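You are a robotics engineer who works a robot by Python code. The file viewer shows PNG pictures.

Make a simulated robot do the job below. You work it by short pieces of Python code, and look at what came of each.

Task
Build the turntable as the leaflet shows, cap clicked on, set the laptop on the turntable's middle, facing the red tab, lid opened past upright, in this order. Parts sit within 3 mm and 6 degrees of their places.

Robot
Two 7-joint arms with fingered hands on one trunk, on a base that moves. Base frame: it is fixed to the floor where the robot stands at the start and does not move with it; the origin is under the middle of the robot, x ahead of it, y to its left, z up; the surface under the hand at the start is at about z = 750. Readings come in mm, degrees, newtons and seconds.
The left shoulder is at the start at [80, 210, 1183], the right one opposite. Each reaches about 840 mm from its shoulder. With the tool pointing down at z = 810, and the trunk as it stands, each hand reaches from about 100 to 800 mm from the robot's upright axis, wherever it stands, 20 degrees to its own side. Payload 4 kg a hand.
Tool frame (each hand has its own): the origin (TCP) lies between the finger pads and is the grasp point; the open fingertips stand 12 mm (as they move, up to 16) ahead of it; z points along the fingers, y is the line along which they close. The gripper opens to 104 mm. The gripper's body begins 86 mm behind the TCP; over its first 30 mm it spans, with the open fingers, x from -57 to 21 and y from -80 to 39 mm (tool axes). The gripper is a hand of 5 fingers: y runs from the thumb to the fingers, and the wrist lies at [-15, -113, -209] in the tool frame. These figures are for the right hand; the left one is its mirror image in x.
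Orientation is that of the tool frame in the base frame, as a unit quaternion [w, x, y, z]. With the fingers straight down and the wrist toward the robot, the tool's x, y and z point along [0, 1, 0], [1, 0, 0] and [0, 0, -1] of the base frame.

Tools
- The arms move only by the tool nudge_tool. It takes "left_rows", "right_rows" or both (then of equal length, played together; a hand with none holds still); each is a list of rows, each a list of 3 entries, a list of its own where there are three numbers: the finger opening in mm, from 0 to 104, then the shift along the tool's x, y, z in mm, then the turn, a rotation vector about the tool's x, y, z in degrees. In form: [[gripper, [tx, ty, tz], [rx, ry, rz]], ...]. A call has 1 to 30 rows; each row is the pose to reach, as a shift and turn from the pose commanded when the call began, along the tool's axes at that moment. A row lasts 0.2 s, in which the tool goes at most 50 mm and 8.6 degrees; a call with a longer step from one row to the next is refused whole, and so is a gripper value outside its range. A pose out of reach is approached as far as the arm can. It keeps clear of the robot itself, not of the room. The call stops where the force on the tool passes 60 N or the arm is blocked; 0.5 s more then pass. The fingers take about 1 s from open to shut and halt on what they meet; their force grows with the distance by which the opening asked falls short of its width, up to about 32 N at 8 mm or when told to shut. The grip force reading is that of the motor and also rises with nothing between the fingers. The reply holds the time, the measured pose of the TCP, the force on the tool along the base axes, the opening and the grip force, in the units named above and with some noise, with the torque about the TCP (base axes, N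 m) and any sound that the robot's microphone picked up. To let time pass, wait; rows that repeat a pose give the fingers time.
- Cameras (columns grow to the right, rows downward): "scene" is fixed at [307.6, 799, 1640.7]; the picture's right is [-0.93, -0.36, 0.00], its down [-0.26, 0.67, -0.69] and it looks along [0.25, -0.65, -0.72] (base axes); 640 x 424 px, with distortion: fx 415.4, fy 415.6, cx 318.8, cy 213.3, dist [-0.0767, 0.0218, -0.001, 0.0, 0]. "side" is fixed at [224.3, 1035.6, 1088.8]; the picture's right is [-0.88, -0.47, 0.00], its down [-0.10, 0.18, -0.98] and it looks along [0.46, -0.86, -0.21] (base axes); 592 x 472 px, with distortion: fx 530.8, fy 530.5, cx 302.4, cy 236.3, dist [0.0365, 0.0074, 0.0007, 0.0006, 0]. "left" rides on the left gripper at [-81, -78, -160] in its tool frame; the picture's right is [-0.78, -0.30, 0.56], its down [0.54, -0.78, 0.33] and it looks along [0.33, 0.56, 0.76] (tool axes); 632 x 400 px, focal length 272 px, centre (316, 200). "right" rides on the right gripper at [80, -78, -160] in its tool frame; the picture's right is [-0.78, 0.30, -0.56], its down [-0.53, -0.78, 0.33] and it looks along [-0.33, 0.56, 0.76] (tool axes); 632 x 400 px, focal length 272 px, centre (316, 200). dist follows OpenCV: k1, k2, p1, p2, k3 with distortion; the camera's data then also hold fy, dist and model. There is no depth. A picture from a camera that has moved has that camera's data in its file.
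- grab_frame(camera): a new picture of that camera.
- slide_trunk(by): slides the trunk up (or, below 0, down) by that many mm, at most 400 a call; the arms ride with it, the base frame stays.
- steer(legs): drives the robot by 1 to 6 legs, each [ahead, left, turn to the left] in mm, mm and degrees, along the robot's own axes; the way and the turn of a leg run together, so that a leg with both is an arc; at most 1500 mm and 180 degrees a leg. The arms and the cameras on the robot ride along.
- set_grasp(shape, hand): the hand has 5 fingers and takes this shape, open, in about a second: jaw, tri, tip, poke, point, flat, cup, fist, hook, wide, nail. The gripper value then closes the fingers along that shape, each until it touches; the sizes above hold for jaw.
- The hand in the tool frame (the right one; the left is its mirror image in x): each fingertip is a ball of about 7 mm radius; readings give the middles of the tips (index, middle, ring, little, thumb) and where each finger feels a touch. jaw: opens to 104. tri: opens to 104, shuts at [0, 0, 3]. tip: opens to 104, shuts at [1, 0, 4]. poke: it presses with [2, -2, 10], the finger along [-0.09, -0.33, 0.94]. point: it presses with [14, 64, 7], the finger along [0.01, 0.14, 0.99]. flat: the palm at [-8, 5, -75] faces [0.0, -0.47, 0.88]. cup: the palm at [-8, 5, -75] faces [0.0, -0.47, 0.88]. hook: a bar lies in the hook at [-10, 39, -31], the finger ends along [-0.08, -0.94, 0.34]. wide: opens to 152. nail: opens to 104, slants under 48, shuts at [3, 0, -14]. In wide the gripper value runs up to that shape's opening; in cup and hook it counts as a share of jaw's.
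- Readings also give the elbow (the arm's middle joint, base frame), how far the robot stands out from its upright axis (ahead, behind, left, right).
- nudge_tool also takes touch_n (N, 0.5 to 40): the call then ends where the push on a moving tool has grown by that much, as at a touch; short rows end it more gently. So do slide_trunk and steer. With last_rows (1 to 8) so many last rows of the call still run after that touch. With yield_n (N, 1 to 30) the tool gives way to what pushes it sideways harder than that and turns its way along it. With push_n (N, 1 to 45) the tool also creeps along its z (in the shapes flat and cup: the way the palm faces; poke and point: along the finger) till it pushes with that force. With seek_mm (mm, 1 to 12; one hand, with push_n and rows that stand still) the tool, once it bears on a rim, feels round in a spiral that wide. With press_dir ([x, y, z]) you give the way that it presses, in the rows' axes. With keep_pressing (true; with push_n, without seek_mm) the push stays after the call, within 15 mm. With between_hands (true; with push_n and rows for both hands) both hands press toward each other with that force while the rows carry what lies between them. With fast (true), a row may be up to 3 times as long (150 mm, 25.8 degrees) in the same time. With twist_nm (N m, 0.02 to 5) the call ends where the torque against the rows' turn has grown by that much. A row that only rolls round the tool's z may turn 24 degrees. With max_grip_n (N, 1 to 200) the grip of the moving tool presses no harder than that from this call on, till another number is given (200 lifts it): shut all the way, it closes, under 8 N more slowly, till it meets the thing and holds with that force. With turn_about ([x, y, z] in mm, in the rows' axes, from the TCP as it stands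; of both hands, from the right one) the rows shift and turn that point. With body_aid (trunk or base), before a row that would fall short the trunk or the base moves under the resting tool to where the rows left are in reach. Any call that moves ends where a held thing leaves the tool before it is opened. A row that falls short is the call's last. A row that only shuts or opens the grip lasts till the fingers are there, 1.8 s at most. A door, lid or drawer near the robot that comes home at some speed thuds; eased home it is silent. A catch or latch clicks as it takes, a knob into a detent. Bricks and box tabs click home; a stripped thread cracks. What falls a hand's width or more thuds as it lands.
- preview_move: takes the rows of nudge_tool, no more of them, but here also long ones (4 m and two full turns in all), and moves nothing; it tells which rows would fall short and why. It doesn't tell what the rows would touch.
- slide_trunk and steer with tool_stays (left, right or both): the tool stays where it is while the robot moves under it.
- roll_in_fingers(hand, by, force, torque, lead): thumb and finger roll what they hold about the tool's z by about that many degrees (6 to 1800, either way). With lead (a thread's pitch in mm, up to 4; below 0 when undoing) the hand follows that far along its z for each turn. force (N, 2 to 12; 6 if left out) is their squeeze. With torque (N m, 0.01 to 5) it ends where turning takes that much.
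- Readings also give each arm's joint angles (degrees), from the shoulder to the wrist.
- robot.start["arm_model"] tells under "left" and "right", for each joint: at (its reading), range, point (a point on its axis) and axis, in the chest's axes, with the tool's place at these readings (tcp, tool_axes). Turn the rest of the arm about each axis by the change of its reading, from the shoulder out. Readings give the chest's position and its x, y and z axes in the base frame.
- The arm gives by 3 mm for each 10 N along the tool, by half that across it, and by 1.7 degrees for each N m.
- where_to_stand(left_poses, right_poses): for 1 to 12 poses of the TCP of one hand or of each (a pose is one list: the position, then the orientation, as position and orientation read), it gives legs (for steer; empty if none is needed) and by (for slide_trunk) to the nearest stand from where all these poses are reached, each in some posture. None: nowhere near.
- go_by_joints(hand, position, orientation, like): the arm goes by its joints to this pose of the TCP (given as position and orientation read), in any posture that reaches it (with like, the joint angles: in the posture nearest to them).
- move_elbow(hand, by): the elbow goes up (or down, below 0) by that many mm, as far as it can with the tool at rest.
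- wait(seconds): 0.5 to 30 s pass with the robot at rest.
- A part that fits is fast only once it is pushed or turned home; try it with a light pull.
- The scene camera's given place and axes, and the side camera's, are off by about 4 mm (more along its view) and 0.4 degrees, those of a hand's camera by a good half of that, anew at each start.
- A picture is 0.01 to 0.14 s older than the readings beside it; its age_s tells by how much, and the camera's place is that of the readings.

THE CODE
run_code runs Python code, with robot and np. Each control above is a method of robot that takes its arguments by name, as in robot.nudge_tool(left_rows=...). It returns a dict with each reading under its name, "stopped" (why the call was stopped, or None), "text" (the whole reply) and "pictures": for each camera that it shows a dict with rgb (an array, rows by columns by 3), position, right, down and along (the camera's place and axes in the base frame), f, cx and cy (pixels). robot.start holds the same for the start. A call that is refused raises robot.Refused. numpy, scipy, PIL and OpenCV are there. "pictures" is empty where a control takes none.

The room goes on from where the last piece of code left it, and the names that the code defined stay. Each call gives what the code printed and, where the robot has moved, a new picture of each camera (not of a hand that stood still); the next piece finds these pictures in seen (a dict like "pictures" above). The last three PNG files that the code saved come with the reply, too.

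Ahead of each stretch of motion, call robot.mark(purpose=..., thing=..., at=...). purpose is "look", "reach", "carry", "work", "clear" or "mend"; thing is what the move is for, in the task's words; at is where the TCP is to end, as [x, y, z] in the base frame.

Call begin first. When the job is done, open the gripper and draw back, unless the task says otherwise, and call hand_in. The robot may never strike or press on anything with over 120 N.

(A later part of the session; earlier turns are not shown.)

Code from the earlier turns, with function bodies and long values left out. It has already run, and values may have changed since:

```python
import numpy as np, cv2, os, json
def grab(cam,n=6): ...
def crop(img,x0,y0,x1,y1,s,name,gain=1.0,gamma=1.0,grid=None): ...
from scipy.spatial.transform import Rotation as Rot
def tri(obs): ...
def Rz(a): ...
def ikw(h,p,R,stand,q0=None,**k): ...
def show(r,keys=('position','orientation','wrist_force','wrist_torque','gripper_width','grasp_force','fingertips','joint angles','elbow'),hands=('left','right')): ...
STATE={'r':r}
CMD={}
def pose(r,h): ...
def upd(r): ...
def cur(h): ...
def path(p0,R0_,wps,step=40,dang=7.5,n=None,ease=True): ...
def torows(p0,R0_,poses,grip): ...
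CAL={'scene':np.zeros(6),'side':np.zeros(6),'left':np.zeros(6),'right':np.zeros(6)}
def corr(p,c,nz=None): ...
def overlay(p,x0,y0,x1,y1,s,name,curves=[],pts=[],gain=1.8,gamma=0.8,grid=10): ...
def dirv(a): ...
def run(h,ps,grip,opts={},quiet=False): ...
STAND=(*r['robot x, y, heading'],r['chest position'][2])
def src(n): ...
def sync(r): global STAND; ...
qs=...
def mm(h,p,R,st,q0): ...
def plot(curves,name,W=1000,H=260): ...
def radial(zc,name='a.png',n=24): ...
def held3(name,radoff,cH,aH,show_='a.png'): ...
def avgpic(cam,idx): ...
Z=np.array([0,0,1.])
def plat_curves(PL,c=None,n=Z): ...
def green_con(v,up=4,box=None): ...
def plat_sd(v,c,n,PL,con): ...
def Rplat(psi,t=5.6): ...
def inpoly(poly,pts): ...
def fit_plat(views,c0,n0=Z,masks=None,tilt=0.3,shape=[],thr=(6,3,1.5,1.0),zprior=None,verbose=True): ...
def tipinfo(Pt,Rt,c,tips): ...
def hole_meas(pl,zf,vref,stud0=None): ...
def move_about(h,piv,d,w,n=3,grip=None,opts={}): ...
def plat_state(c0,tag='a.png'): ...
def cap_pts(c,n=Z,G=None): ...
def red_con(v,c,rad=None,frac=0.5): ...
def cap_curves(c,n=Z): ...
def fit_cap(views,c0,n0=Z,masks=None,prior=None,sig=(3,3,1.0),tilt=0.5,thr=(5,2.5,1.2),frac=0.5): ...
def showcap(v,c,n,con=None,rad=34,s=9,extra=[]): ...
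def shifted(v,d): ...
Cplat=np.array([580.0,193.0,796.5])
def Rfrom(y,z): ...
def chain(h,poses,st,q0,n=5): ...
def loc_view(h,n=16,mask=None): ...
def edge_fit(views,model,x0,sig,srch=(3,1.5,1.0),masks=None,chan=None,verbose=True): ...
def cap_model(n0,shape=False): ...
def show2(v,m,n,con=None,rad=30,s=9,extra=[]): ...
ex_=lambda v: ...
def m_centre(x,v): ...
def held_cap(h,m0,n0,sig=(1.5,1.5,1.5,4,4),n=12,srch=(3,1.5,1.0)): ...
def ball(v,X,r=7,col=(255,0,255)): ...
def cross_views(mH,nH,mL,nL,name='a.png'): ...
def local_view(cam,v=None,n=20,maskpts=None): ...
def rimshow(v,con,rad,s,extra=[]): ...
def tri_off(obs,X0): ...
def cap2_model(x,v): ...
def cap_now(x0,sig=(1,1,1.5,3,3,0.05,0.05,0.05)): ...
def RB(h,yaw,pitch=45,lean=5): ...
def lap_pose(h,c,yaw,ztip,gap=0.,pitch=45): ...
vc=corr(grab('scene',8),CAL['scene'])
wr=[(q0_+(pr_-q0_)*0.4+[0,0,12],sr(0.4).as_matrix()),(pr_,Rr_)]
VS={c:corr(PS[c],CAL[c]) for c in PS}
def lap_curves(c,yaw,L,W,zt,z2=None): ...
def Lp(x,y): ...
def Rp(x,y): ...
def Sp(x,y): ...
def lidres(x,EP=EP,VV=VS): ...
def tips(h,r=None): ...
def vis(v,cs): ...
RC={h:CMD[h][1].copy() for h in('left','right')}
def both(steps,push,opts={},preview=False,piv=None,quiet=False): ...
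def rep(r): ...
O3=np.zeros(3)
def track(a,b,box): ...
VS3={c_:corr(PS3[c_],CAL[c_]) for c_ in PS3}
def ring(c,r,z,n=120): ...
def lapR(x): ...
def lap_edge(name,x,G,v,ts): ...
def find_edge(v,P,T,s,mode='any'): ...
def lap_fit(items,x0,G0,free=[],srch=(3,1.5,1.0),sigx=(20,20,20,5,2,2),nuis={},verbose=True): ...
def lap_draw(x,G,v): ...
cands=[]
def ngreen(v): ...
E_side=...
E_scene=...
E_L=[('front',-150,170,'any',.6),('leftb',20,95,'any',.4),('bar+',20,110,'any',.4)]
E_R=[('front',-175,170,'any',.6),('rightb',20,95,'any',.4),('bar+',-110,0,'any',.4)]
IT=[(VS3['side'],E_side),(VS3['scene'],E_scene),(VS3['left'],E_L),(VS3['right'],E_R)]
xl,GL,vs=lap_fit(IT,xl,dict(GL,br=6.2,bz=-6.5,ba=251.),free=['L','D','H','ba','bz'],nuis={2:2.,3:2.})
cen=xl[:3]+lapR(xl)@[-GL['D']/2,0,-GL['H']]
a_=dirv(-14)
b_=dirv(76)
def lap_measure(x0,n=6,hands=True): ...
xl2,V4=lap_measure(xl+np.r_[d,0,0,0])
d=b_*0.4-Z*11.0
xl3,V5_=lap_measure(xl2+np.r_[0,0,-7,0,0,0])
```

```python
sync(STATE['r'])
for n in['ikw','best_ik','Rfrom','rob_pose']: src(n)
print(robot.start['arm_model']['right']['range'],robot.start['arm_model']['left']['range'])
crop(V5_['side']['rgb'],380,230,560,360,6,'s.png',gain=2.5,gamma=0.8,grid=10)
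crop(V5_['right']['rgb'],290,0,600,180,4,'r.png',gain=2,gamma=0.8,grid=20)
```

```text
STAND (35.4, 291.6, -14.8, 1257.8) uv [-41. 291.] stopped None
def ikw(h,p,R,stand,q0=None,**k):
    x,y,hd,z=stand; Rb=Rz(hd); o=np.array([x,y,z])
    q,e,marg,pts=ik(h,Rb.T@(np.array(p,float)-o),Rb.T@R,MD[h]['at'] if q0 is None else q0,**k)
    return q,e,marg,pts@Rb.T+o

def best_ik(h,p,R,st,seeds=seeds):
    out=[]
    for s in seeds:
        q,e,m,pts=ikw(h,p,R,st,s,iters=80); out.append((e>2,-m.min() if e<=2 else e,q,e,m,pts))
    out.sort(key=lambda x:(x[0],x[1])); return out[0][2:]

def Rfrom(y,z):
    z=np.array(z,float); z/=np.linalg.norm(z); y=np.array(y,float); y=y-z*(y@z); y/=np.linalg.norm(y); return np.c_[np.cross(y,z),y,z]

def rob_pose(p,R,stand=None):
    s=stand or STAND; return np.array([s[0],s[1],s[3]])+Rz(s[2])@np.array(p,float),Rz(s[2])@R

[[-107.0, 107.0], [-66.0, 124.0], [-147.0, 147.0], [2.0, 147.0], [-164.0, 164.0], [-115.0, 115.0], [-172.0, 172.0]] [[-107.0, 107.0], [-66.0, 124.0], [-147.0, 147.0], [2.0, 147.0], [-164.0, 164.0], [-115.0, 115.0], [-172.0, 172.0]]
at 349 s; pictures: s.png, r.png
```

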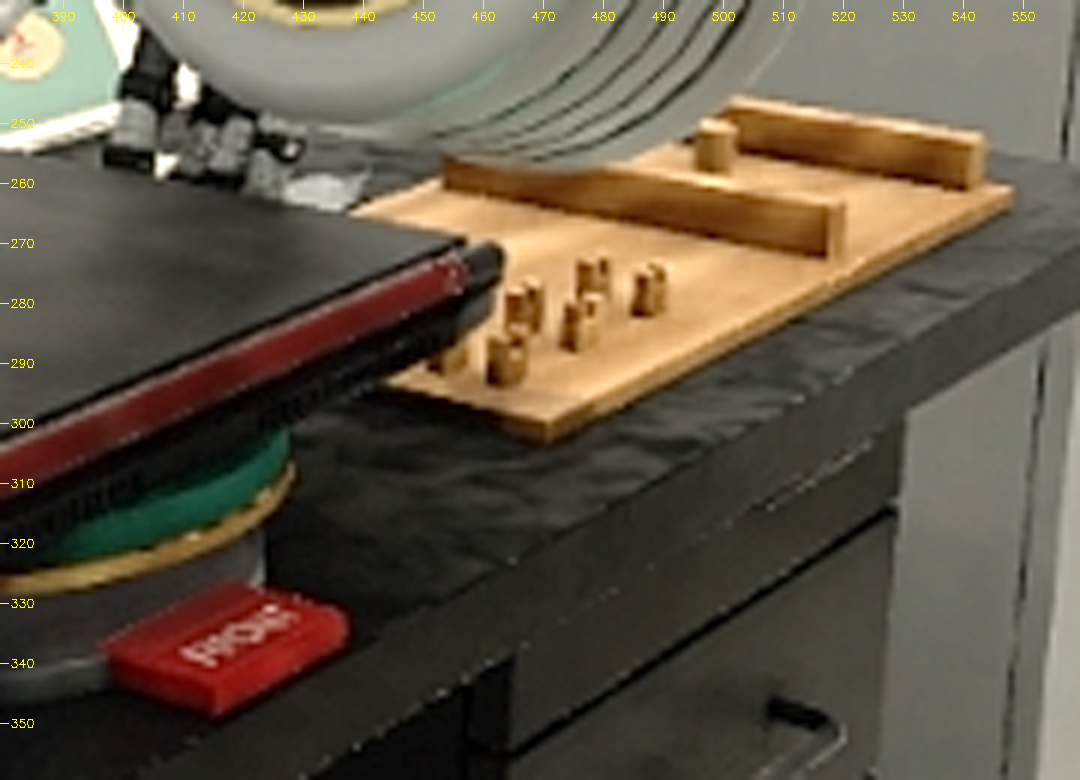

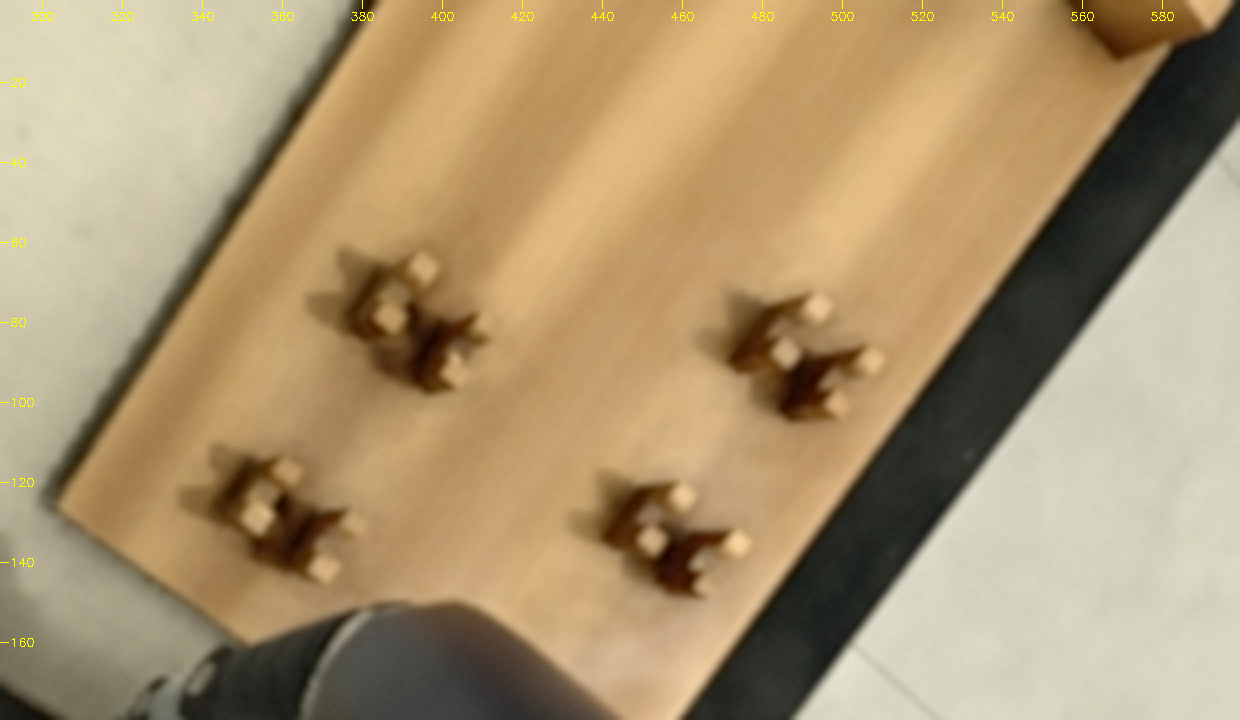

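```python
FW=dirv(-15); LF=dirv(75)
HNG=np.r_[Cplat[:2],816.5]+FW*122
def lid_pt(ang,rad,off=0.,lat=0.):
    a=np.radians(ang); e=-FW*np.cos(a)+Z*np.sin(a); n=FW*np.sin(a)+Z*np.cos(a)   # n: outer normal of lid
    return HNG+e*rad+n*off+LF*lat
def Rpoint(yawf,pitch,roll=0):
    z=dirv(-15+yawf)*np.cos(np.radians(pitch))-Z*np.sin(np.radians(pitch))
    return Rfrom(-Z if pitch<89 else -dirv(-15+yawf),z)@Rz(roll)
IDX={'right':np.array([14,63,0.]),'left':np.array([-14,63,0.])}
import itertools,time
t0=time.time()
for h in('right','left'):
    q0=np.array(STATE['r'][h+'_joint angles']); sg=1 if h=='right' else -1
    for yawf,pitch,roll in itertools.product((0,25,50),(10,30),(0,-30)):
        R=Rpoint(sg*yawf,pitch,sg*roll); res=[]
        q=None
        for ang in(0,30,60,90,112):
            P=lid_pt(ang,250,-8)-R@IDX[h]
            if q is None:
                q,e,m,pts=ikw(h,P,R,STAND,q0,iters=120,center=0.1)
            else: q,e,m,pts=ikw(h,P,R,STAND,q,iters=50,center=0.1)
            res.append((round(e),int(m.min())))
            if ang==0: qs=q.round(0); el=pts[3].round(0); wr=pts[5].round(0)
        print(h,yawf,pitch,roll,res,qs,'elbow',el,'wrist',wr)
print(time.time()-t0)
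```

```text
right 0 10 0 [(249, 0), (53, 0), (32, 0), (50, 0), (108, 0)] [-88.   7.  31.  88. -41. -72. 172.] elbow [ 53.  93. 958.] wrist [ 274.  293. 1001.]
right 0 10 -30 [(182, 0), (106, 0), (60, 0), (73, 0), (180, 0)] [-105.   34.   69.   65.  -81.  -69.  172.] elbow [  37.  231. 1005.] wrist [298. 377. 974.]
right 0 30 0 [(34, 0), (32, 0), (37, 0), (86, 0), (262, 0)] [-86.  84. 124.  82. -88. -32. 172.] elbow [ 138.  358. 1235.] wrist [ 374.  278. 1066.]
right 0 30 -30 [(91, 0), (43, 0), (25, 0), (89, 0), (300, 0)] [-94.  55.  87.  63. -88. -65. 172.] elbow [  82.  315. 1087.] wrist [ 374.  364. 1032.]
right 25 10 0 [(0, 5), (0, 11), (0, 1), (160, 0), (303, 0)] [ 55. -36. -73.  98. -25. -45. 167.] elbow [ -22.  231. 1017.] wrist [ 279.  224. 1019.]
right 25 10 -30 [(139, 0), (17, 0), (0, 18), (0, 27), (0, 17)] [-71.   4.   6.  85. -46. -70. 172.] elbow [ 57.  73. 958.] wrist [252. 301. 976.]
right 25 30 0 [(0, 16), (0, 19), (0, 23), (0, 10), (201, 0)] [-90.  75. 116.  90. -57. -46. 139.] elbow [ 111.  356. 1188.] wrist [ 360.  239. 1066.]
right 25 30 -30 [(0, 0), (0, 8), (0, 26), (0, 22), (140, 0)] [-106.   39.   80.   81.  -60.  -65.  169.] elbow [  33.  255. 1023.] wrist [ 326.  318. 1033.]
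right 50 10 0 [(0, 15), (0, 5), (0, 16), (0, 23), (0, 30)] [  3.  -5. -33. 102.  13. -57. 157.] elbow [ 11.  72. 961.] wrist [ 296.  149. 1019.]
right 50 10 -30 [(0, 27), (0, 25), (0, 12), (97, 0), (253, 0)] [ 46. -38. -58.  98. -14. -30. 115.] elbow [ -54.  230. 1029.] wrist [242. 215. 981.]
right 50 30 0 [(0, 12), (0, 14), (0, 22), (0, 29), (173, 0)] [-68.  16.  37.  93.  -2. -84. 160.] elbow [ 88. 131. 966.] wrist [ 364.  197. 1066.]
right 50 30 -30 [(0, 9), (0, 19), (0, 19), (0, 32), (0, 23)] [-52.   7.  -1.  94. -19. -75. 163.] elbow [ 69.  77. 958.] wrist [ 300.  255. 1033.]
left 0 10 0 [(6, 0), (0, 1), (0, 0), (146, 0), (282, 0)] [ 75. -66. -53. 101. -33. -21. 149.] elbow [  10.  242. 1147.] wrist [ 281.  246. 1017.]
left 0 10 -30 [(192, 0), (78, 0), (3, 0), (7, 0), (63, 0)] [-60.   6.  -1.  84. -49. -85. 172.] elbow [167. 467. 958.] wrist [243. 176. 974.]
left 0 30 0 [(0, 8), (0, 12), (0, 7), (22, 0), (162, 0)] [-91.  66. 111.  96. -56. -51. 164.] elbow [  68.  215. 1142.] wrist [ 359.  222. 1066.]
left 0 30 -30 [(28, 0), (0, 4), (0, 10), (0, 0), (191, 0)] [-98.  60. 105.  82. -88. -51. 172.] elbow [  44.  240. 1113.] wrist [ 318.  146. 1033.]
left 25 10 0 [(0, 20), (0, 18), (0, 0), (195, 0), (327, 0)] [ 63. -45. -54. 108.  -2. -48. 128.] elbow [   5.  320. 1055.] wrist [ 303.  317. 1019.]
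left 25 10 -30 [(0, 8), (0, 15), (0, 11), (76, 0), (227, 0)] [ 61. -57. -50.  98. -31. -14. 121.] elbow [ -26.  298. 1107.] wrist [244. 256. 981.]
left 25 30 0 [(5, 0), (0, 23), (0, 32), (0, 26), (101, 0)] [-92.  14.  70. 101. -11. -83. 172.] elbow [127. 415. 966.] wrist [ 366.  264. 1066.]
left 25 30 -30 [(29, 0), (0, 17), (0, 28), (0, 38), (0, 22)] [-67.   5.  21.  96. -28. -83. 172.] elbow [158. 467. 958.] wrist [ 297.  212. 1033.]
left 50 10 0 [(0, 39), (0, 18), (0, 12), (0, 20), (0, 35)] [ 35. -16. -38. 107.  24. -67. 126.] elbow [ 70. 454. 973.] wrist [ 356.  373. 1019.]
left 50 10 -30 [(0, 33), (0, 23), (0, 5), (150, 0), (290, 0)] [ 32. -33. -37. 106.   9. -37. 101.] elbow [  -8.  435. 1014.] wrist [277. 343. 981.]
left 50 30 0 [(0, 16), (0, 3), (16, 0), (0, 15), (135, 0)] [-12.   5. -12. 102.  11. -86. 155.] elbow [173. 475. 958.] wrist [ 391.  298. 1066.]
left 50 30 -30 [(0, 41), (0, 24), (0, 0), (193, 0), (323, 0)] [ 46. -23. -66. 106. -21. -64. 126.] elbow [ 48. 426. 985.] wrist [ 306.  280. 1033.]
13.335867166519165
at 349 s; pictures: none, as the robot has not moved
```

```python
C3=np.r_[Cplat[:2],0]
def spin_pose(phi,z,R,rad=95): return C3+dirv(phi)*rad+Z*z-R@IDX['right'],R
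q0=np.array(STATE['r']['right_joint angles'])
for yawf,pitch,roll in((91,45,0),(75,48,-15),(70,50,-30)):
    R=Rpoint(yawf,pitch,roll); print(yawf,pitch,roll)
    chain('right',[cur('right'),spin_pose(-5,850,R),spin_pose(-50,829,R),spin_pose(-95,829,R),spin_pose(-140,829,R),spin_pose(174,829,R)],STAND,q0)
print(Rot.from_matrix(Rpoint(91,45,0).T@RC['right']).as_rotvec(degrees=True))
# red tab from the side and scene cameras
def Tp(x,y): return (380+(x+0.5)/6-0.5,230+(y+0.5)/6-0.5)
def Ap(x,y): return (230+(x+0.5)/7-0.5,160+(y+0.5)/7-0.5)
t1=tri([(V5_['side'],Tp(214,687)),(VS3['scene'],Ap(846,1003))]); t2=tri([(V5_['side'],Tp(351,620)),(VS3['scene'],Ap(946,868))]); print(t1,t2)
m=(t1[0]+t2[0])/2; print('tab dir',np.degrees(np.arctan2(*(m[:2]-[579.95,191.45])[::-1])),'R',np.linalg.norm(m[:2]-[579.95,191.45]))
```

```text
91 45 0
   right [  0.  38. -11.  62.  11. -95. 103.] e 0.0 marg 20.0 elbow [ 218.   21. 1010.] wrist [ 509.   -3. 1080.]
   right [-25.  79.  -8.   2.  16. -73. 111.] e 49.6 marg 0.0 elbow [ 343.  117. 1184.] wrist [ 638.  173. 1158.]
   right [-17.  61.  -6.  27.  12. -85. 108.] e 0.0 marg 25.0 elbow [ 308.   77. 1094.] wrist [ 607.  105. 1102.]
   right [-15.  43.  -3.  57.  10. -98. 108.] e 0.0 marg 17.0 elbow [ 247.   68. 1026.] wrist [ 538.   83. 1102.]
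   right [ -21.   31.   -1.   76.    8. -105.  113.] e 0.0 marg 10.0 elbow [195.  83. 992.] wrist [ 473.  116. 1102.]
   right [ -37.   30.    8.   78.    3. -104.  120.] e 0.0 marg 11.0 elbow [181. 122. 990.] wrist [ 452.  187. 1102.]
75 48 -15
   right [  0.  38. -11.  62.  11. -95. 103.] e 0.0 marg 20.0 elbow [ 218.   21. 1010.] wrist [ 509.   -3. 1080.]
   right [-28.  64.  -3.  23.   1. -77. 123.] e 0.0 marg 21.0 elbow [ 311.  128. 1110.] wrist [ 601.  205. 1114.]
   right [-28.  51.  13.  44. -10. -83. 112.] e 0.0 marg 32.0 elbow [ 270.  123. 1054.] wrist [ 568.  141. 1093.]
   right [-41.  39.  35.  68. -20. -91. 102.] e 0.0 marg 24.0 elbow [ 211.  158. 1016.] wrist [ 498.  119. 1093.]
   right [-65.  36.  59.  84. -29. -92.  99.] e 0.0 marg 23.0 elbow [ 151.  211. 1010.] wrist [ 434.  152. 1093.]
   right [-82.  44.  72.  83. -40. -87. 103.] e 0.0 marg 25.0 elbow [ 120.  263. 1038.] wrist [ 412.  223. 1093.]
70 50 -30
   right [  0.  38. -11.  62.  11. -95. 103.] e 0.0 marg 20.0 elbow [ 218.   21. 1010.] wrist [ 509.   -3. 1080.]
   right [-31.  55.  -4.  37.  -7. -76. 121.] e 0.0 marg 35.0 elbow [ 282.  131. 1069.] wrist [ 565.  226. 1099.]
   right [-33.  43.  15.  54. -16. -79. 108.] e 0.0 marg 36.0 elbow [ 237.  133. 1027.] wrist [ 532.  162. 1078.]
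   right [-46.  32.  32.  75. -21. -84. 100.] e 0.0 marg 31.0 elbow [174. 152. 994.] wrist [ 462.  140. 1078.]
   right [-63.  23.  41.  89. -22. -88. 105.] e 0.0 marg 27.0 elbow [116. 155. 976.] wrist [ 398.  174. 1078.]
   right [-72.  24.  38.  87. -24. -90. 117.] e 0.0 marg 25.0 elbow [105. 165. 977.] wrist [ 376.  245. 1078.]
[-0.  5.  0.]
(array([434.27, 266.27, 755.55]), [array([0.7, 0. ]), array([-0.4, -0. ])]) (array([417.24, 197.31, 752.72]), [array([-0., -0.]), array([0., 0.])])
tab dir 165.33807583589171 R 159.38559516388247
at 349 s; pictures: none, as the robot has not moved
```

```python
RS=Rpoint(80,45,-10); PH0=-25; RAD=88
chain('right',[cur('right')]+[spin_pose(p,z,RS,RAD) for p,z in((PH0,860),(PH0-45,829),(PH0-90,829),(PH0-135,829),(PH0-181,829))],STAND,q0)
b_=dirv(76.1)
CMD['left']=(cur('left')[0]-b_*7+Z*1.2,RC['left']); CMD['right']=(cur('right')[0]+b_*7+Z*1.2,RC['right'])
PL0,PR0=CMD['left'][0],CMD['right'][0]
wl=[(PL0+b_*5-Z*1.5,RC['left']),(PL0+b_*14-Z*2,RC['left']),(PL0+b_*32+Z*4,RC['left']),(PL0+b_*70+Z*35-a_*10,RC['left']),(PL0+b_*125+Z*60-a_*25,RC['left'])]
wr=[(PR0-b_*5-Z*1.5,RC['right']),(PR0-b_*14-Z*2,RC['right']),(PR0-b_*26+Z*8,RC['right']),(PR0-b_*15+Z*50,RC['right']),spin_pose(PH0,858,RS,RAD)]
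def two_paths(wl,wr,first=3,**k):
    pl=list(wl[:first])+path(wl[first-1][0],wl[first-1][1],wl[first:],**k); pr=list(wr[:first])+path(wr[first-1][0],wr[first-1][1],wr[first:],**k)
    n=max(len(pl),len(pr))-first
    pl=list(wl[:first])+path(wl[first-1][0],wl[first-1][1],wl[first:],n=n,**k); pr=list(wr[:first])+path(wr[first-1][0],wr[first-1][1],wr[first:],n=n,**k)
    return pl,pr
pl,pr=two_paths(wl,wr,step=32)
rl=torows(*CMD['left'],pl,104); rr=torows(*CMD['right'],pr,104)
for P,R in pr: t=P+R@np.array([-11,59,4]); print((Rz(13.9)@(t-C3)).round(0),end=' ')
print(len(rl),robot.preview_move(left_rows=rl,right_rows=rr)['text'])
```

```text
right [  0.  38. -11.  62.  11. -95. 103.] e 0.0 marg 20.0 elbow [ 218.   21. 1010.] wrist [ 509.   -3. 1080.]
   right [-23.  59.  -4.  35.   7. -84. 117.] e 0.0 marg 31.0 elbow [ 301.  102. 1087.] wrist [ 594.  155. 1127.]
   right [-24.  45.   9.  54.  -2. -89. 109.] e 0.0 marg 26.0 elbow [ 251.  104. 1032.] wrist [ 544.  109. 1096.]
   right [-37.  34.  26.  75.  -9. -96. 105.] e 0.0 marg 19.0 elbow [193. 135. 999.] wrist [ 477.  112. 1096.]
   right [-60.  31.  45.  84. -17. -97. 106.] e 0.0 marg 18.0 elbow [149. 180. 995.] wrist [ 432.  162. 1096.]
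   right [-74.  43.  61.  78. -32. -91. 107.] e 0.0 marg 24.0 elbow [ 142.  246. 1031.] wrist [ 435.  231. 1096.]
[   1. -190.  804.] [   1. -199.  803.] [   1. -211.  813.] [   1. -208.  838.] [   1. -200.  855.] [   3. -187.  855.] [   8. -167.  855.] [  17. -140.  855.] [  27. -107.  855.] [ 40. -73. 855.] [ 52. -38. 855.] [ 62. -10. 855.] 12 every row is in reach
left fingertips at the last pose, as now bent (base frame): [[647.0, 489.0, 868.0], [631.0, 492.0, 867.0], [614.0, 495.0, 869.0], [599.0, 510.0, 883.0], [621.0, 408.0, 953.0]]
right fingertips at the last pose, as now bent (base frame): [[657.0, 173.0, 860.0], [641.0, 178.0, 856.0], [625.0, 181.0, 857.0], [605.0, 176.0, 870.0], [667.0, 258.0, 943.0]]
at 351 s; pictures: scene, side
```

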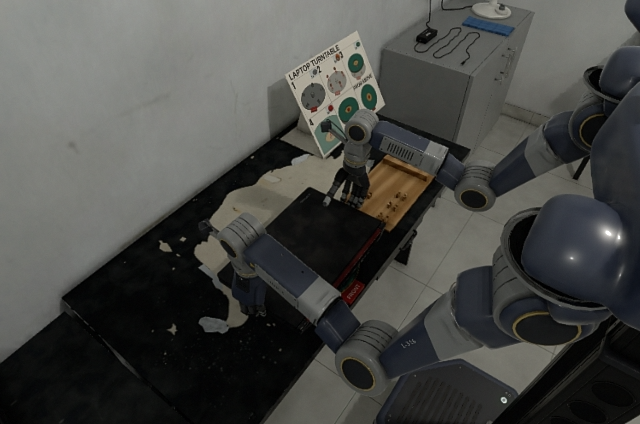

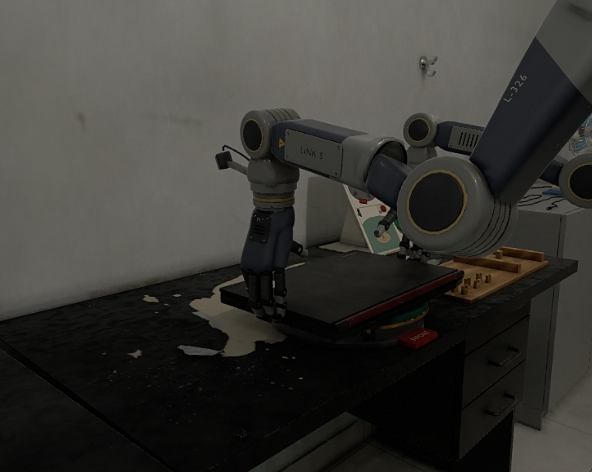

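```python
wr=[(PR0-b_*5-Z*1.5,RC['right']),(PR0-b_*15-Z*2,RC['right']),(PR0-b_*31+Z*4,RC['right']),(PR0-b_*24+Z*46,RC['right']),spin_pose(PH0,858,RS,RAD)]
pl,pr=two_paths(wl,wr,step=32)
rl=torows(*CMD['left'],pl,104); rr=torows(*CMD['right'],pr,104)
robot.mark(purpose='clear',thing='laptop',at=[float(v) for v in pr[-1][0].round(0)])
r=upd(robot.nudge_tool(left_rows=rl,right_rows=rr)); CMD.clear(); show(r)
for h,ps in(('left',pl),('right',pr)): p,R=pose(r,h); print(h,'err',(p-ps[-1][0]).round(1),Rot.from_matrix(R@ps[-1][1].T).as_rotvec(degrees=True).round(2))
robot.mark(purpose='reach',thing='laptop',at=[float(v) for v in spin_pose(PH0,829,RS,RAD)[0].round(0)])
r=upd(robot.set_grasp(shape='point',hand='right')); show(r,hands=('right',)); print(tips('right').round(1))
PS6={c_:grab(c_,10) for c_ in ['scene','side','left','right']}; V6={c_:corr(PS6[c_],CAL[c_]) for c_ in PS6}
overlay(V6['scene'],200,160,410,350,6,'a.png',curves=lap_draw(xl3,GL,V6['scene']),gain=4,grid=10)
overlay(V6['side'],205,225,475,365,5,'b.png',curves=lap_draw(xl3,GL,V6['side']),gain=4,grid=10)
```

```text
t 354.4 stopped None base [35.4, 291.6, -14.8] chest [38.4, 293.8, 1258.1]
  left {'position': [632.3, 448.8, 912.9], 'orientation': [-0.006, 0.098, 0.919, -0.383], 'wrist_force': [-0.1, -0.2, 0.5], 'wrist_torque': [0.01, -0.02, 0.01], 'gripper_width': 98.2, 'grasp_force': 0.0, 'fingertips': [[-5.6, 58.2, 3.3], [10.8, 59.8, 4.0], [27.6, 60.0, 0.4], [43.7, 56.5, -18.7], [-0.4, -58.5, 2.5]], 'joint angles': [33.1, 41.2, -21.3, 71.5, 23.6, -107.3, 85.0], 'elbow': [336.4, 539.9, 1020.1]}
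  right {'position': [659.1, 211.2, 902.5], 'orientation': [-0.365, 0.916, -0.122, 0.114], 'wrist_force': [-0.2, -0.4, -0.4], 'wrist_torque': [0.01, 0.03, -0.02], 'gripper_width': 97.2, 'grasp_force': 0.0, 'fingertips': [[5.8, 59.4, 3.1], [-10.6, 59.5, 3.5], [-26.6, 60.0, 0.0], [-43.3, 57.2, -18.9], [0.3, -59.2, 1.6]], 'joint angles': [-21.4, 59.3, -10.2, 35.0, 11.7, -84.0, 119.9], 'elbow': [305.4, 94.4, 1088.8]}
  ["left joints allow a turn about the tool's z of: [160.0, -70.0]", "right joints allow a turn about the tool's z of: [20.0, -100.0]"]
left err [ -2.3 -11.3   1.8] [ 0.17 -0.17 -0.18]
right err [3.9 6.7 2.3] [ 0.04  0.17 -0.1 ]
t 356.1 stopped None base [35.4, 291.6, -14.8] chest [38.6, 294.2, 1258.1]
  right {'position': [659.1, 211.5, 902.2], 'orientation': [-0.365, 0.916, -0.121, 0.113], 'wrist_force': [-0.2, 0.1, -0.2], 'wrist_torque': [-0.01, -0.02, 0.02], 'gripper_width': 0.0, 'grasp_force': 0.1, 'fingertips': [[14.2, 63.9, 0.5], [-10.1, -8.1, -52.0], [-25.8, -10.1, -56.1], [-38.3, -11.6, -61.8], [18.5, 32.5, -26.7]], 'joint angles': [-21.4, 59.3, -10.2, 35.0, 11.8, -84.0, 119.9], 'elbow': [305.4, 94.4, 1088.8]}
[[663.8 162.5 859. ]
 [635.3 186.9 943.5]
 [619.5 190.5 945.9]
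 [606.3 191.7 949.5]
 [664.2 165.9 900.7]]
at 356 s; pictures: scene, right, left, side, a.png, b.png
```

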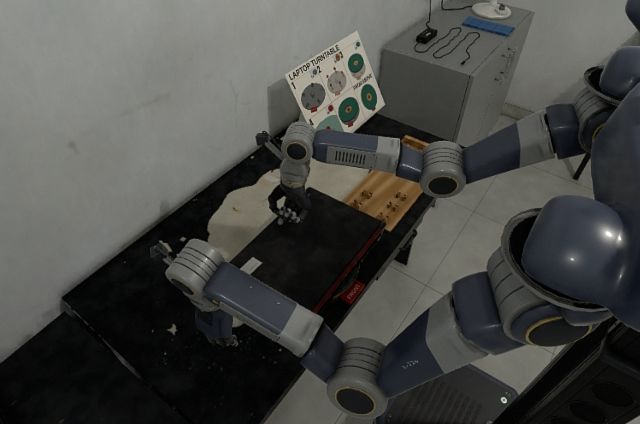

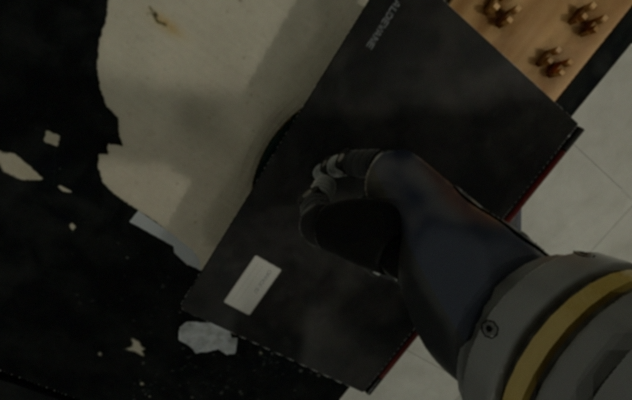

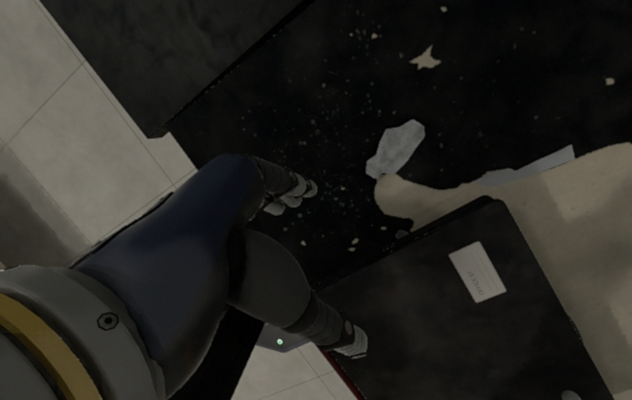

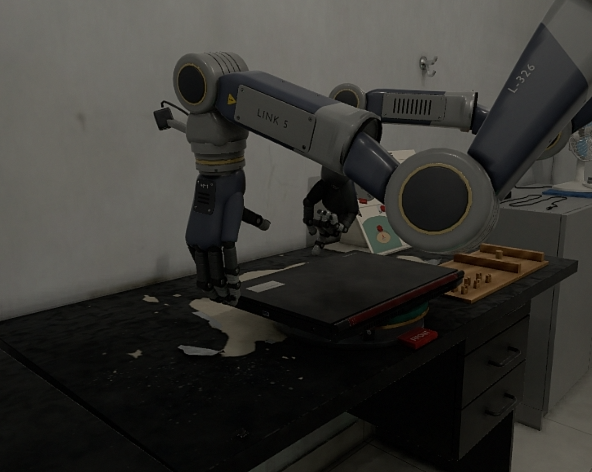

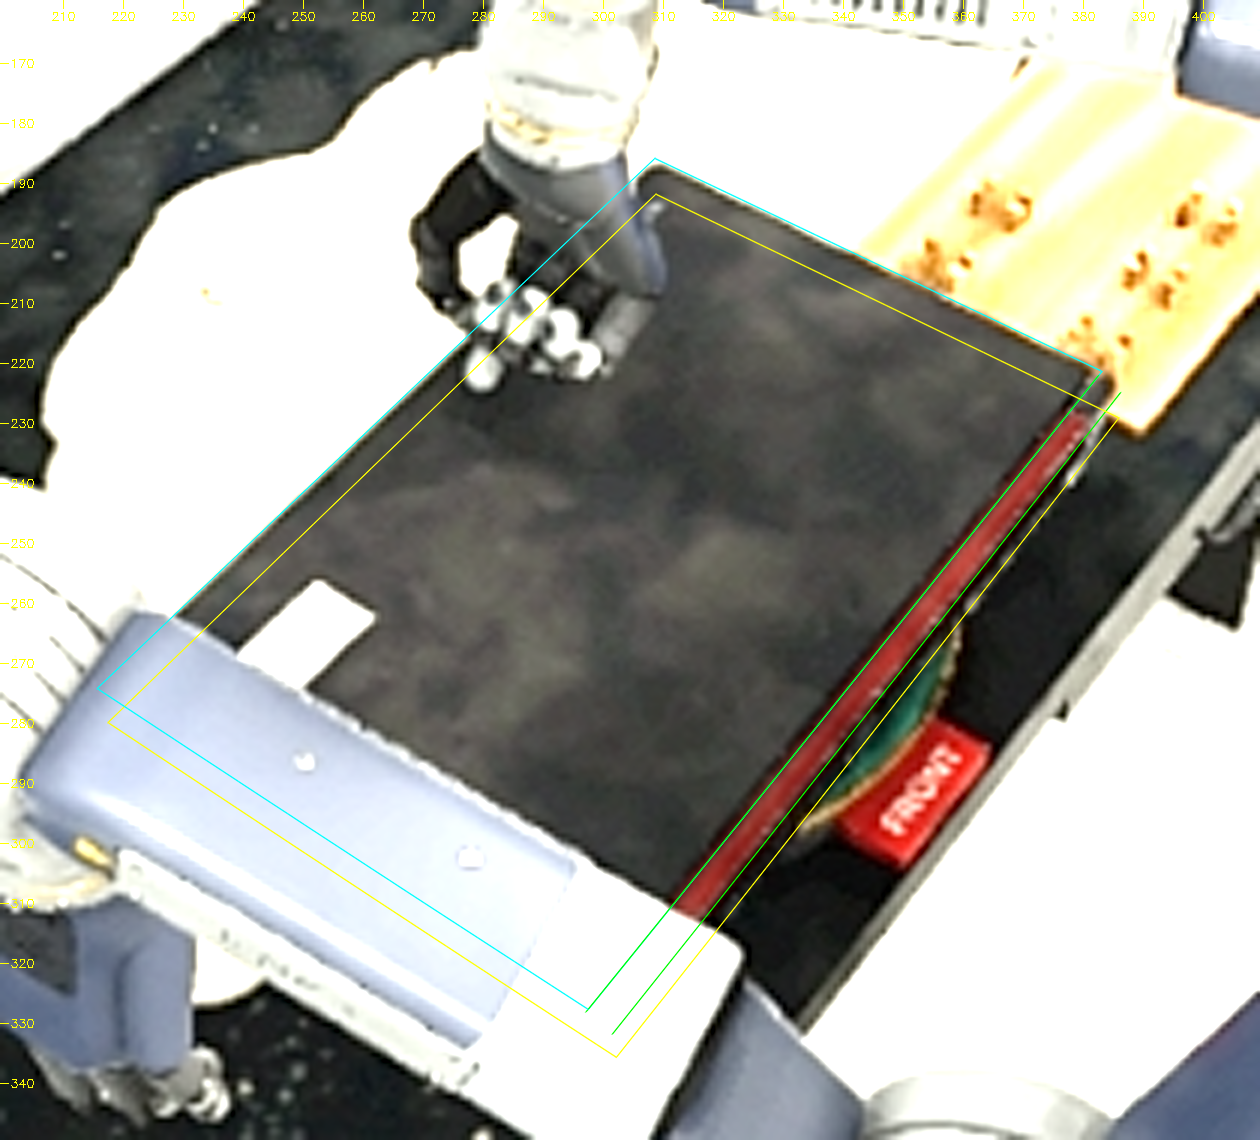

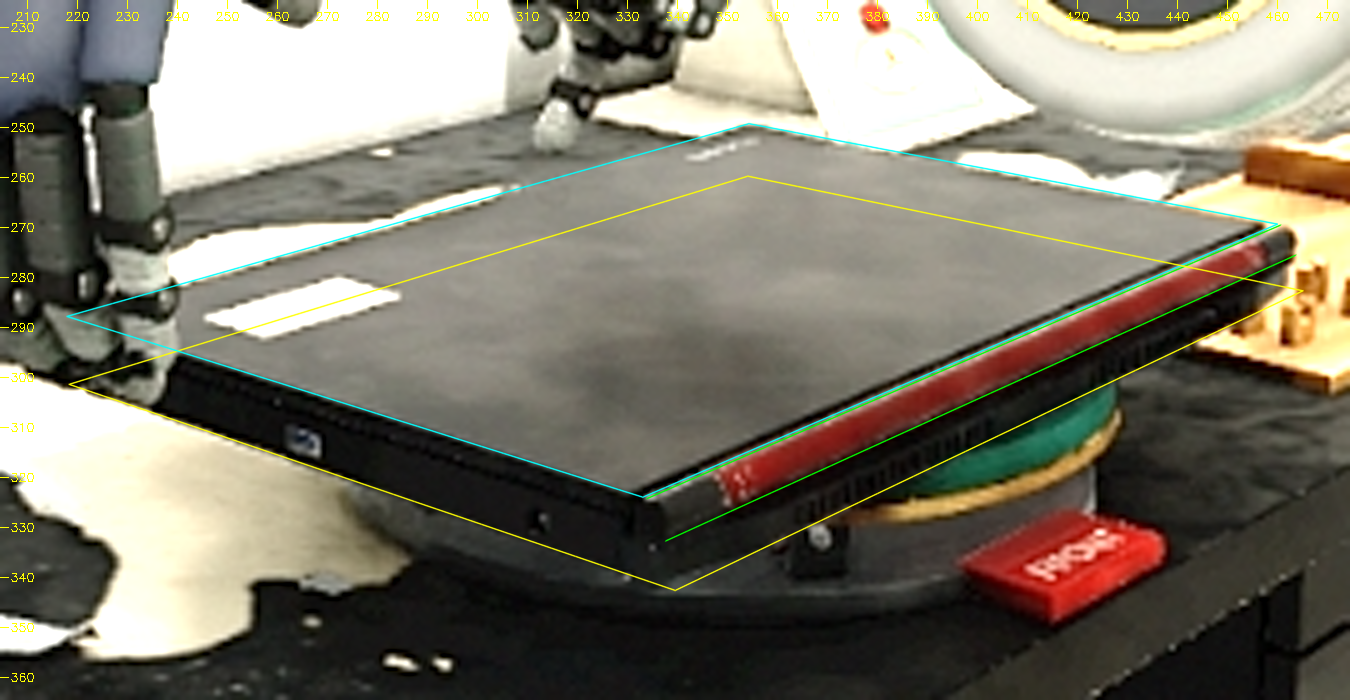

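```python
E6_side=[('front',-60,130,'any',.8),('right',20,230,'any',.6),('left',75,230,'any',.3),('leftb',70,130,'any',1),('rearb',-60,40,'any',.5),('bar-',-140,140,'red',.3)]
E6_scene=[('front',-20,130,'any',1),('right',15,200,'any',1),('bar-',-140,110,'red',.3)]
E6_R=[('front',-170,-70,'any',.6),('front',70,170,'any',.6),('right',90,235,'any',.6),('left',30,230,'any',.3),('bar+',-140,-50,'any',.4),('bar+',95,150,'any',.4)]
E6_L=[('front',70,170,'any',.6),('left',30,220,'any',.3)]
x6,G6,vs=lap_fit([(V6['side'],E6_side),(V6['scene'],E6_scene),(V6['right'],E6_R),(V6['left'],E6_L)],xl3,GL,free=['L','ba'],nuis={2:2.,3:2.})
cen6=x6[:3]+lapR(x6)@[-129,0,-GL['H']]; print(cen6)
overlay(vs[2],160,0,600,400,3,'r.png',curves=lap_draw(x6,G6,vs[2]),gain=3.5,grid=20)
crop(vs[2]['rgb'],530,90,610,190,8,'r2.png',gain=4,gamma=0.8,grid=10)
```

```text
pose [704.69 162.07 821.81 -13.9   -0.08   0.1 ] sd [0.24 0.4  0.19 0.11 0.07 0.06] {'L': (np.float64(382.7), np.float64(0.7)), 'ba': (np.float64(250.5), np.float64(0.4))} nuis [-0.2  0.6 -0.5 -0.2  0.3  0.1  0.3  0.2 -0.1  0.  -0.1 -0. ]
[(0, 'front', 17, -0.06, 0.09), (0, 'right', 20, 0.1, 0.13), (0, 'left', 15, 0.08, 0.07), (0, 'leftb', 6, 0.02, 0.05), (0, 'rearb', 8, -0.03, 0.27), (0, 'bar-', 28, -0.07, 0.07), (1, 'front', 15, 0.09, 0.05), (1, 'right', 18, -0.0, 0.1), (1, 'bar-', 25, -0.06, 0.08), (2, 'front', 8, -0.06, 0.12), (2, 'front', 8, 0.02, 0.11), (2, 'right', 2, 0.12, 0.05), (2, 'left', 16, -0.12, 0.26), (2, 'bar+', 7, 0.22, 0.21), (3, 'front', 10, -0.0, 0.07), (3, 'left', 16, 0.03, 0.26)]
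[579.51 193.09 797.84]
at 356 s; pictures: r.png, r2.png
```

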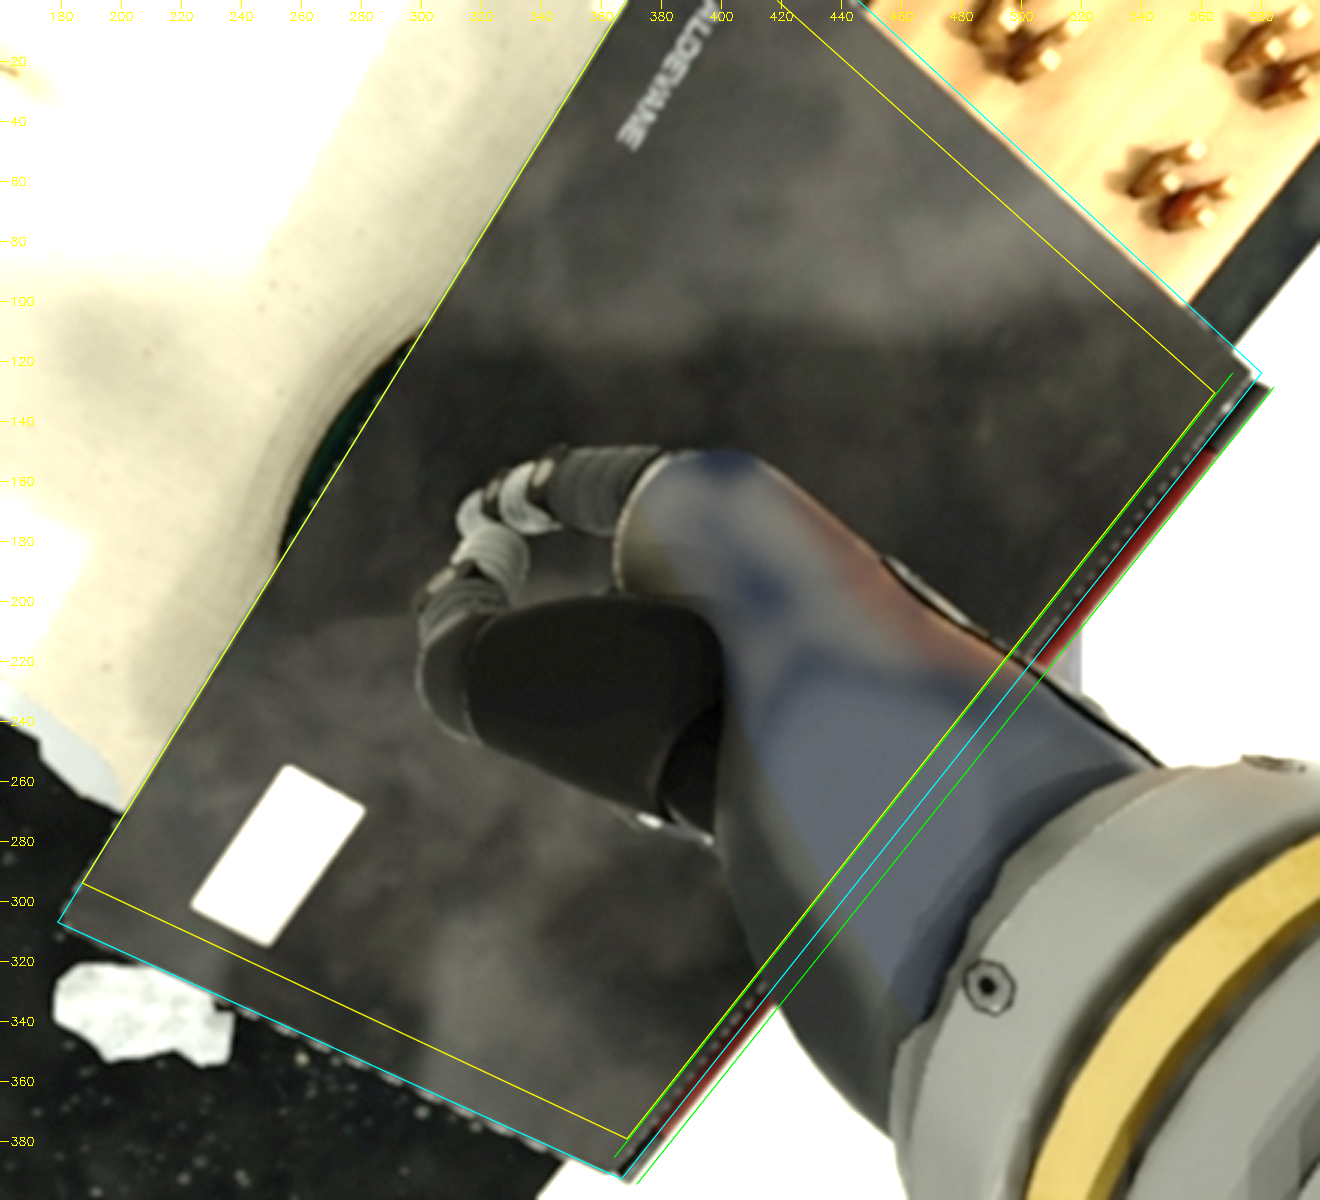

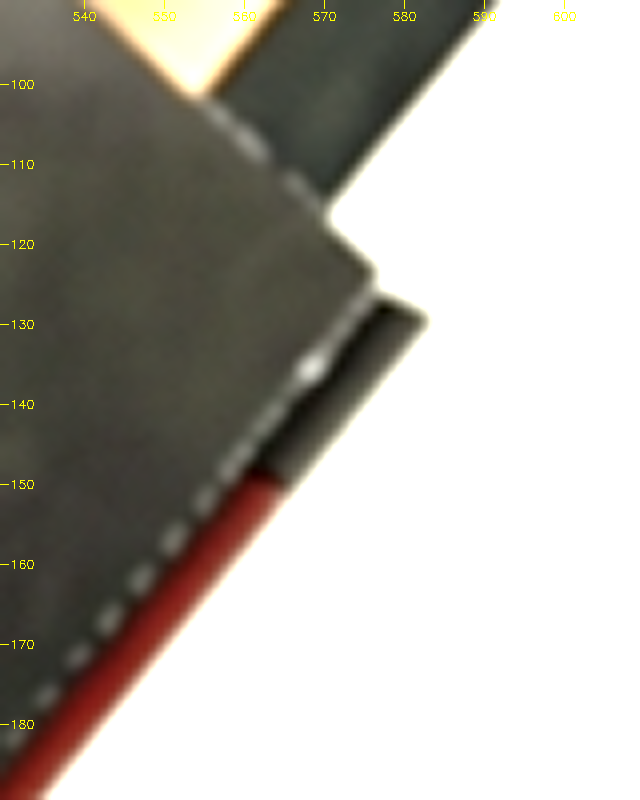

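```python
AX=np.array([579.8,192.3,0.])
P,R=cur('right'); CMD['right']=(P,RS)
robot.mark(purpose='reach',thing='laptop',at=[float(v) for v in (P-Z*29).round(0)])
r=run('right',[(P-Z*d,RS) for d in(5,10,15,20,24,27,29,31,33,34)],104,opts=dict(touch_n=3))
print(tips('right')[0].round(1))
```

```text
t 358.2 stopped stopped in row 8 (right hand): the force on the tool changed by as much as was asked; the commanded pose now lies on the row's line, as far along as the tool got base [35.4, 291.6, -14.8] chest [38.5, 294.3, 1258.1]
  right {'position': [658.1, 215.1, 875.6], 'orientation': [-0.364, 0.916, -0.122, 0.114], 'wrist_force': [0.9, 0.0, 1.8], 'wrist_torque': [-0.06, 0.03, 0.01], 'gripper_width': 96.1, 'grasp_force': 0.1, 'fingertips': [[13.9, 61.6, -0.5], [-9.8, -6.9, -57.5], [-25.2, -9.8, -62.0], [-36.5, -9.7, -66.7], [18.1, 30.8, -26.5]], 'joint angles': [-22.2, 58.7, -10.1, 31.0, 11.5, -79.5, 119.8], 'elbow': [303.4, 100.2, 1087.2]}
  ["right joints allow a turn about the tool's z of: [10.0, -100.0]", "stopped in row 8 (right hand): the force on the tool changed by as much as was asked; the commanded pose now lies on the row's line, as far along as the tool got"]
  right_touch: [[9.7, 68.7, 5.0], -, -, -, -]
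  rows 10 err [-1.   3.6  7.4] [-0.07  0.19 -0.12]
[662.4 167.1 834.8]
at 358 s; pictures: scene, right, side
```

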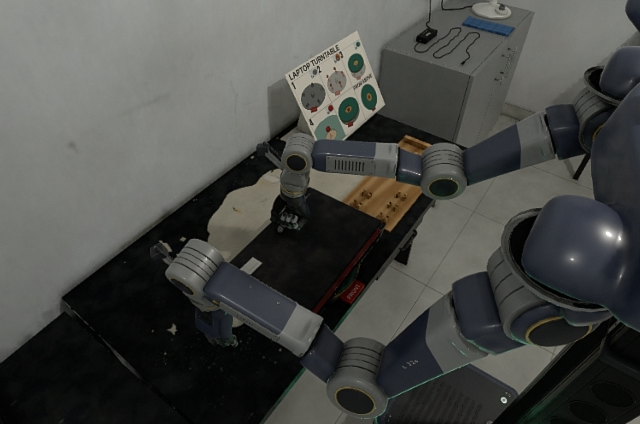

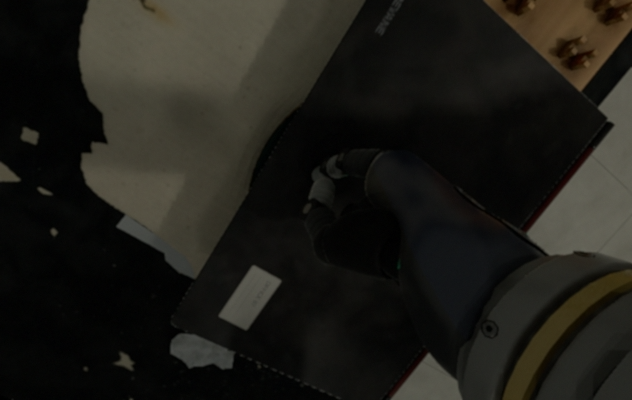

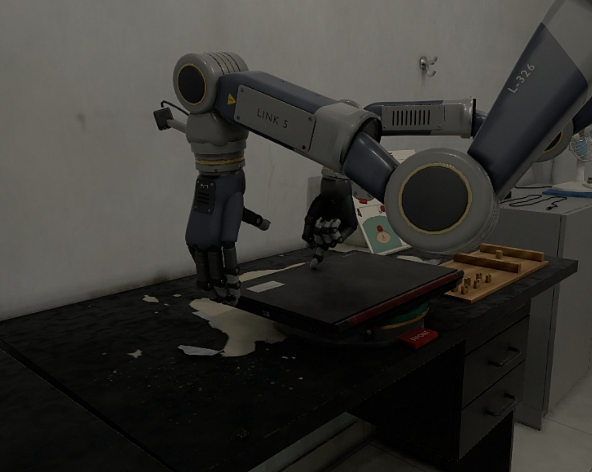

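```python
P,R=cur('right'); Pc=P+R@np.array([9.7,68.7,5.0]); d0=Pc-AX; d0[2]=0; print(Pc,np.linalg.norm(d0))
N=24; u=np.arange(1,N+1)/N; s_=0.25*u+0.75*(3*u**2-2*u**3)
ps=[(P+Rz(-180.9*f)@d0-d0,RS) for f in s_]; ps+=[ps[-1]]*2
CMD['right']=(P,RS); rows=torows(P,RS,ps,104)
t=robot.preview_move(right_rows=rows)['text']; print(t)
assert 'every row' in t
robot.mark(purpose='work',thing='laptop on the turntable',at=[float(v) for v in ps[-1][0].round(0)])
r=run('right',ps,104,opts=dict(push_n=6,press_dir=[float(v) for v in np.round(RS.T@-Z,3)]))
print(tips('right')[0].round(1))
```

```text
[659.09 166.88 825.47] 83.26332117971207
every row is in reach
right fingertips at the last pose, as now bent (base frame): [[505.0, 220.0, 833.0], [475.0, 239.0, 919.0], [460.0, 243.0, 922.0], [447.0, 243.0, 925.0], [505.0, 224.0, 874.0]]
t 363.9 stopped None base [35.4, 291.6, -14.8] chest [36.1, 293.5, 1258.0]
  right {'position': [500.9, 266.2, 874.1], 'orientation': [-0.359, 0.918, -0.122, 0.117], 'wrist_force': [-0.9, -1.4, 7.7], 'wrist_torque': [-0.46, 0.02, -0.04], 'gripper_width': 0.0, 'grasp_force': 0.0, 'fingertips': [[14.2, 62.8, 0.3], [-9.8, -6.9, -57.5], [-25.2, -9.8, -62.0], [-36.5, -9.7, -66.7], [18.1, 30.8, -26.5]], 'joint angles': [-27.2, 29.8, -13.3, 79.2, 6.7, -98.2, 133.8], 'elbow': [186.1, 93.4, 986.0]}
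  ["right joints allow a turn about the tool's z of: [110.0, -90.0]"]
  right_touch: [[9.8, 68.9, 4.7], -, -, -, -]
  rows 26 err [ 1.  -1.  -1.5] [-0.72 -0.03 -0.28]
[505.6 217.3 832.5]
at 364 s; pictures: scene, right, side
```

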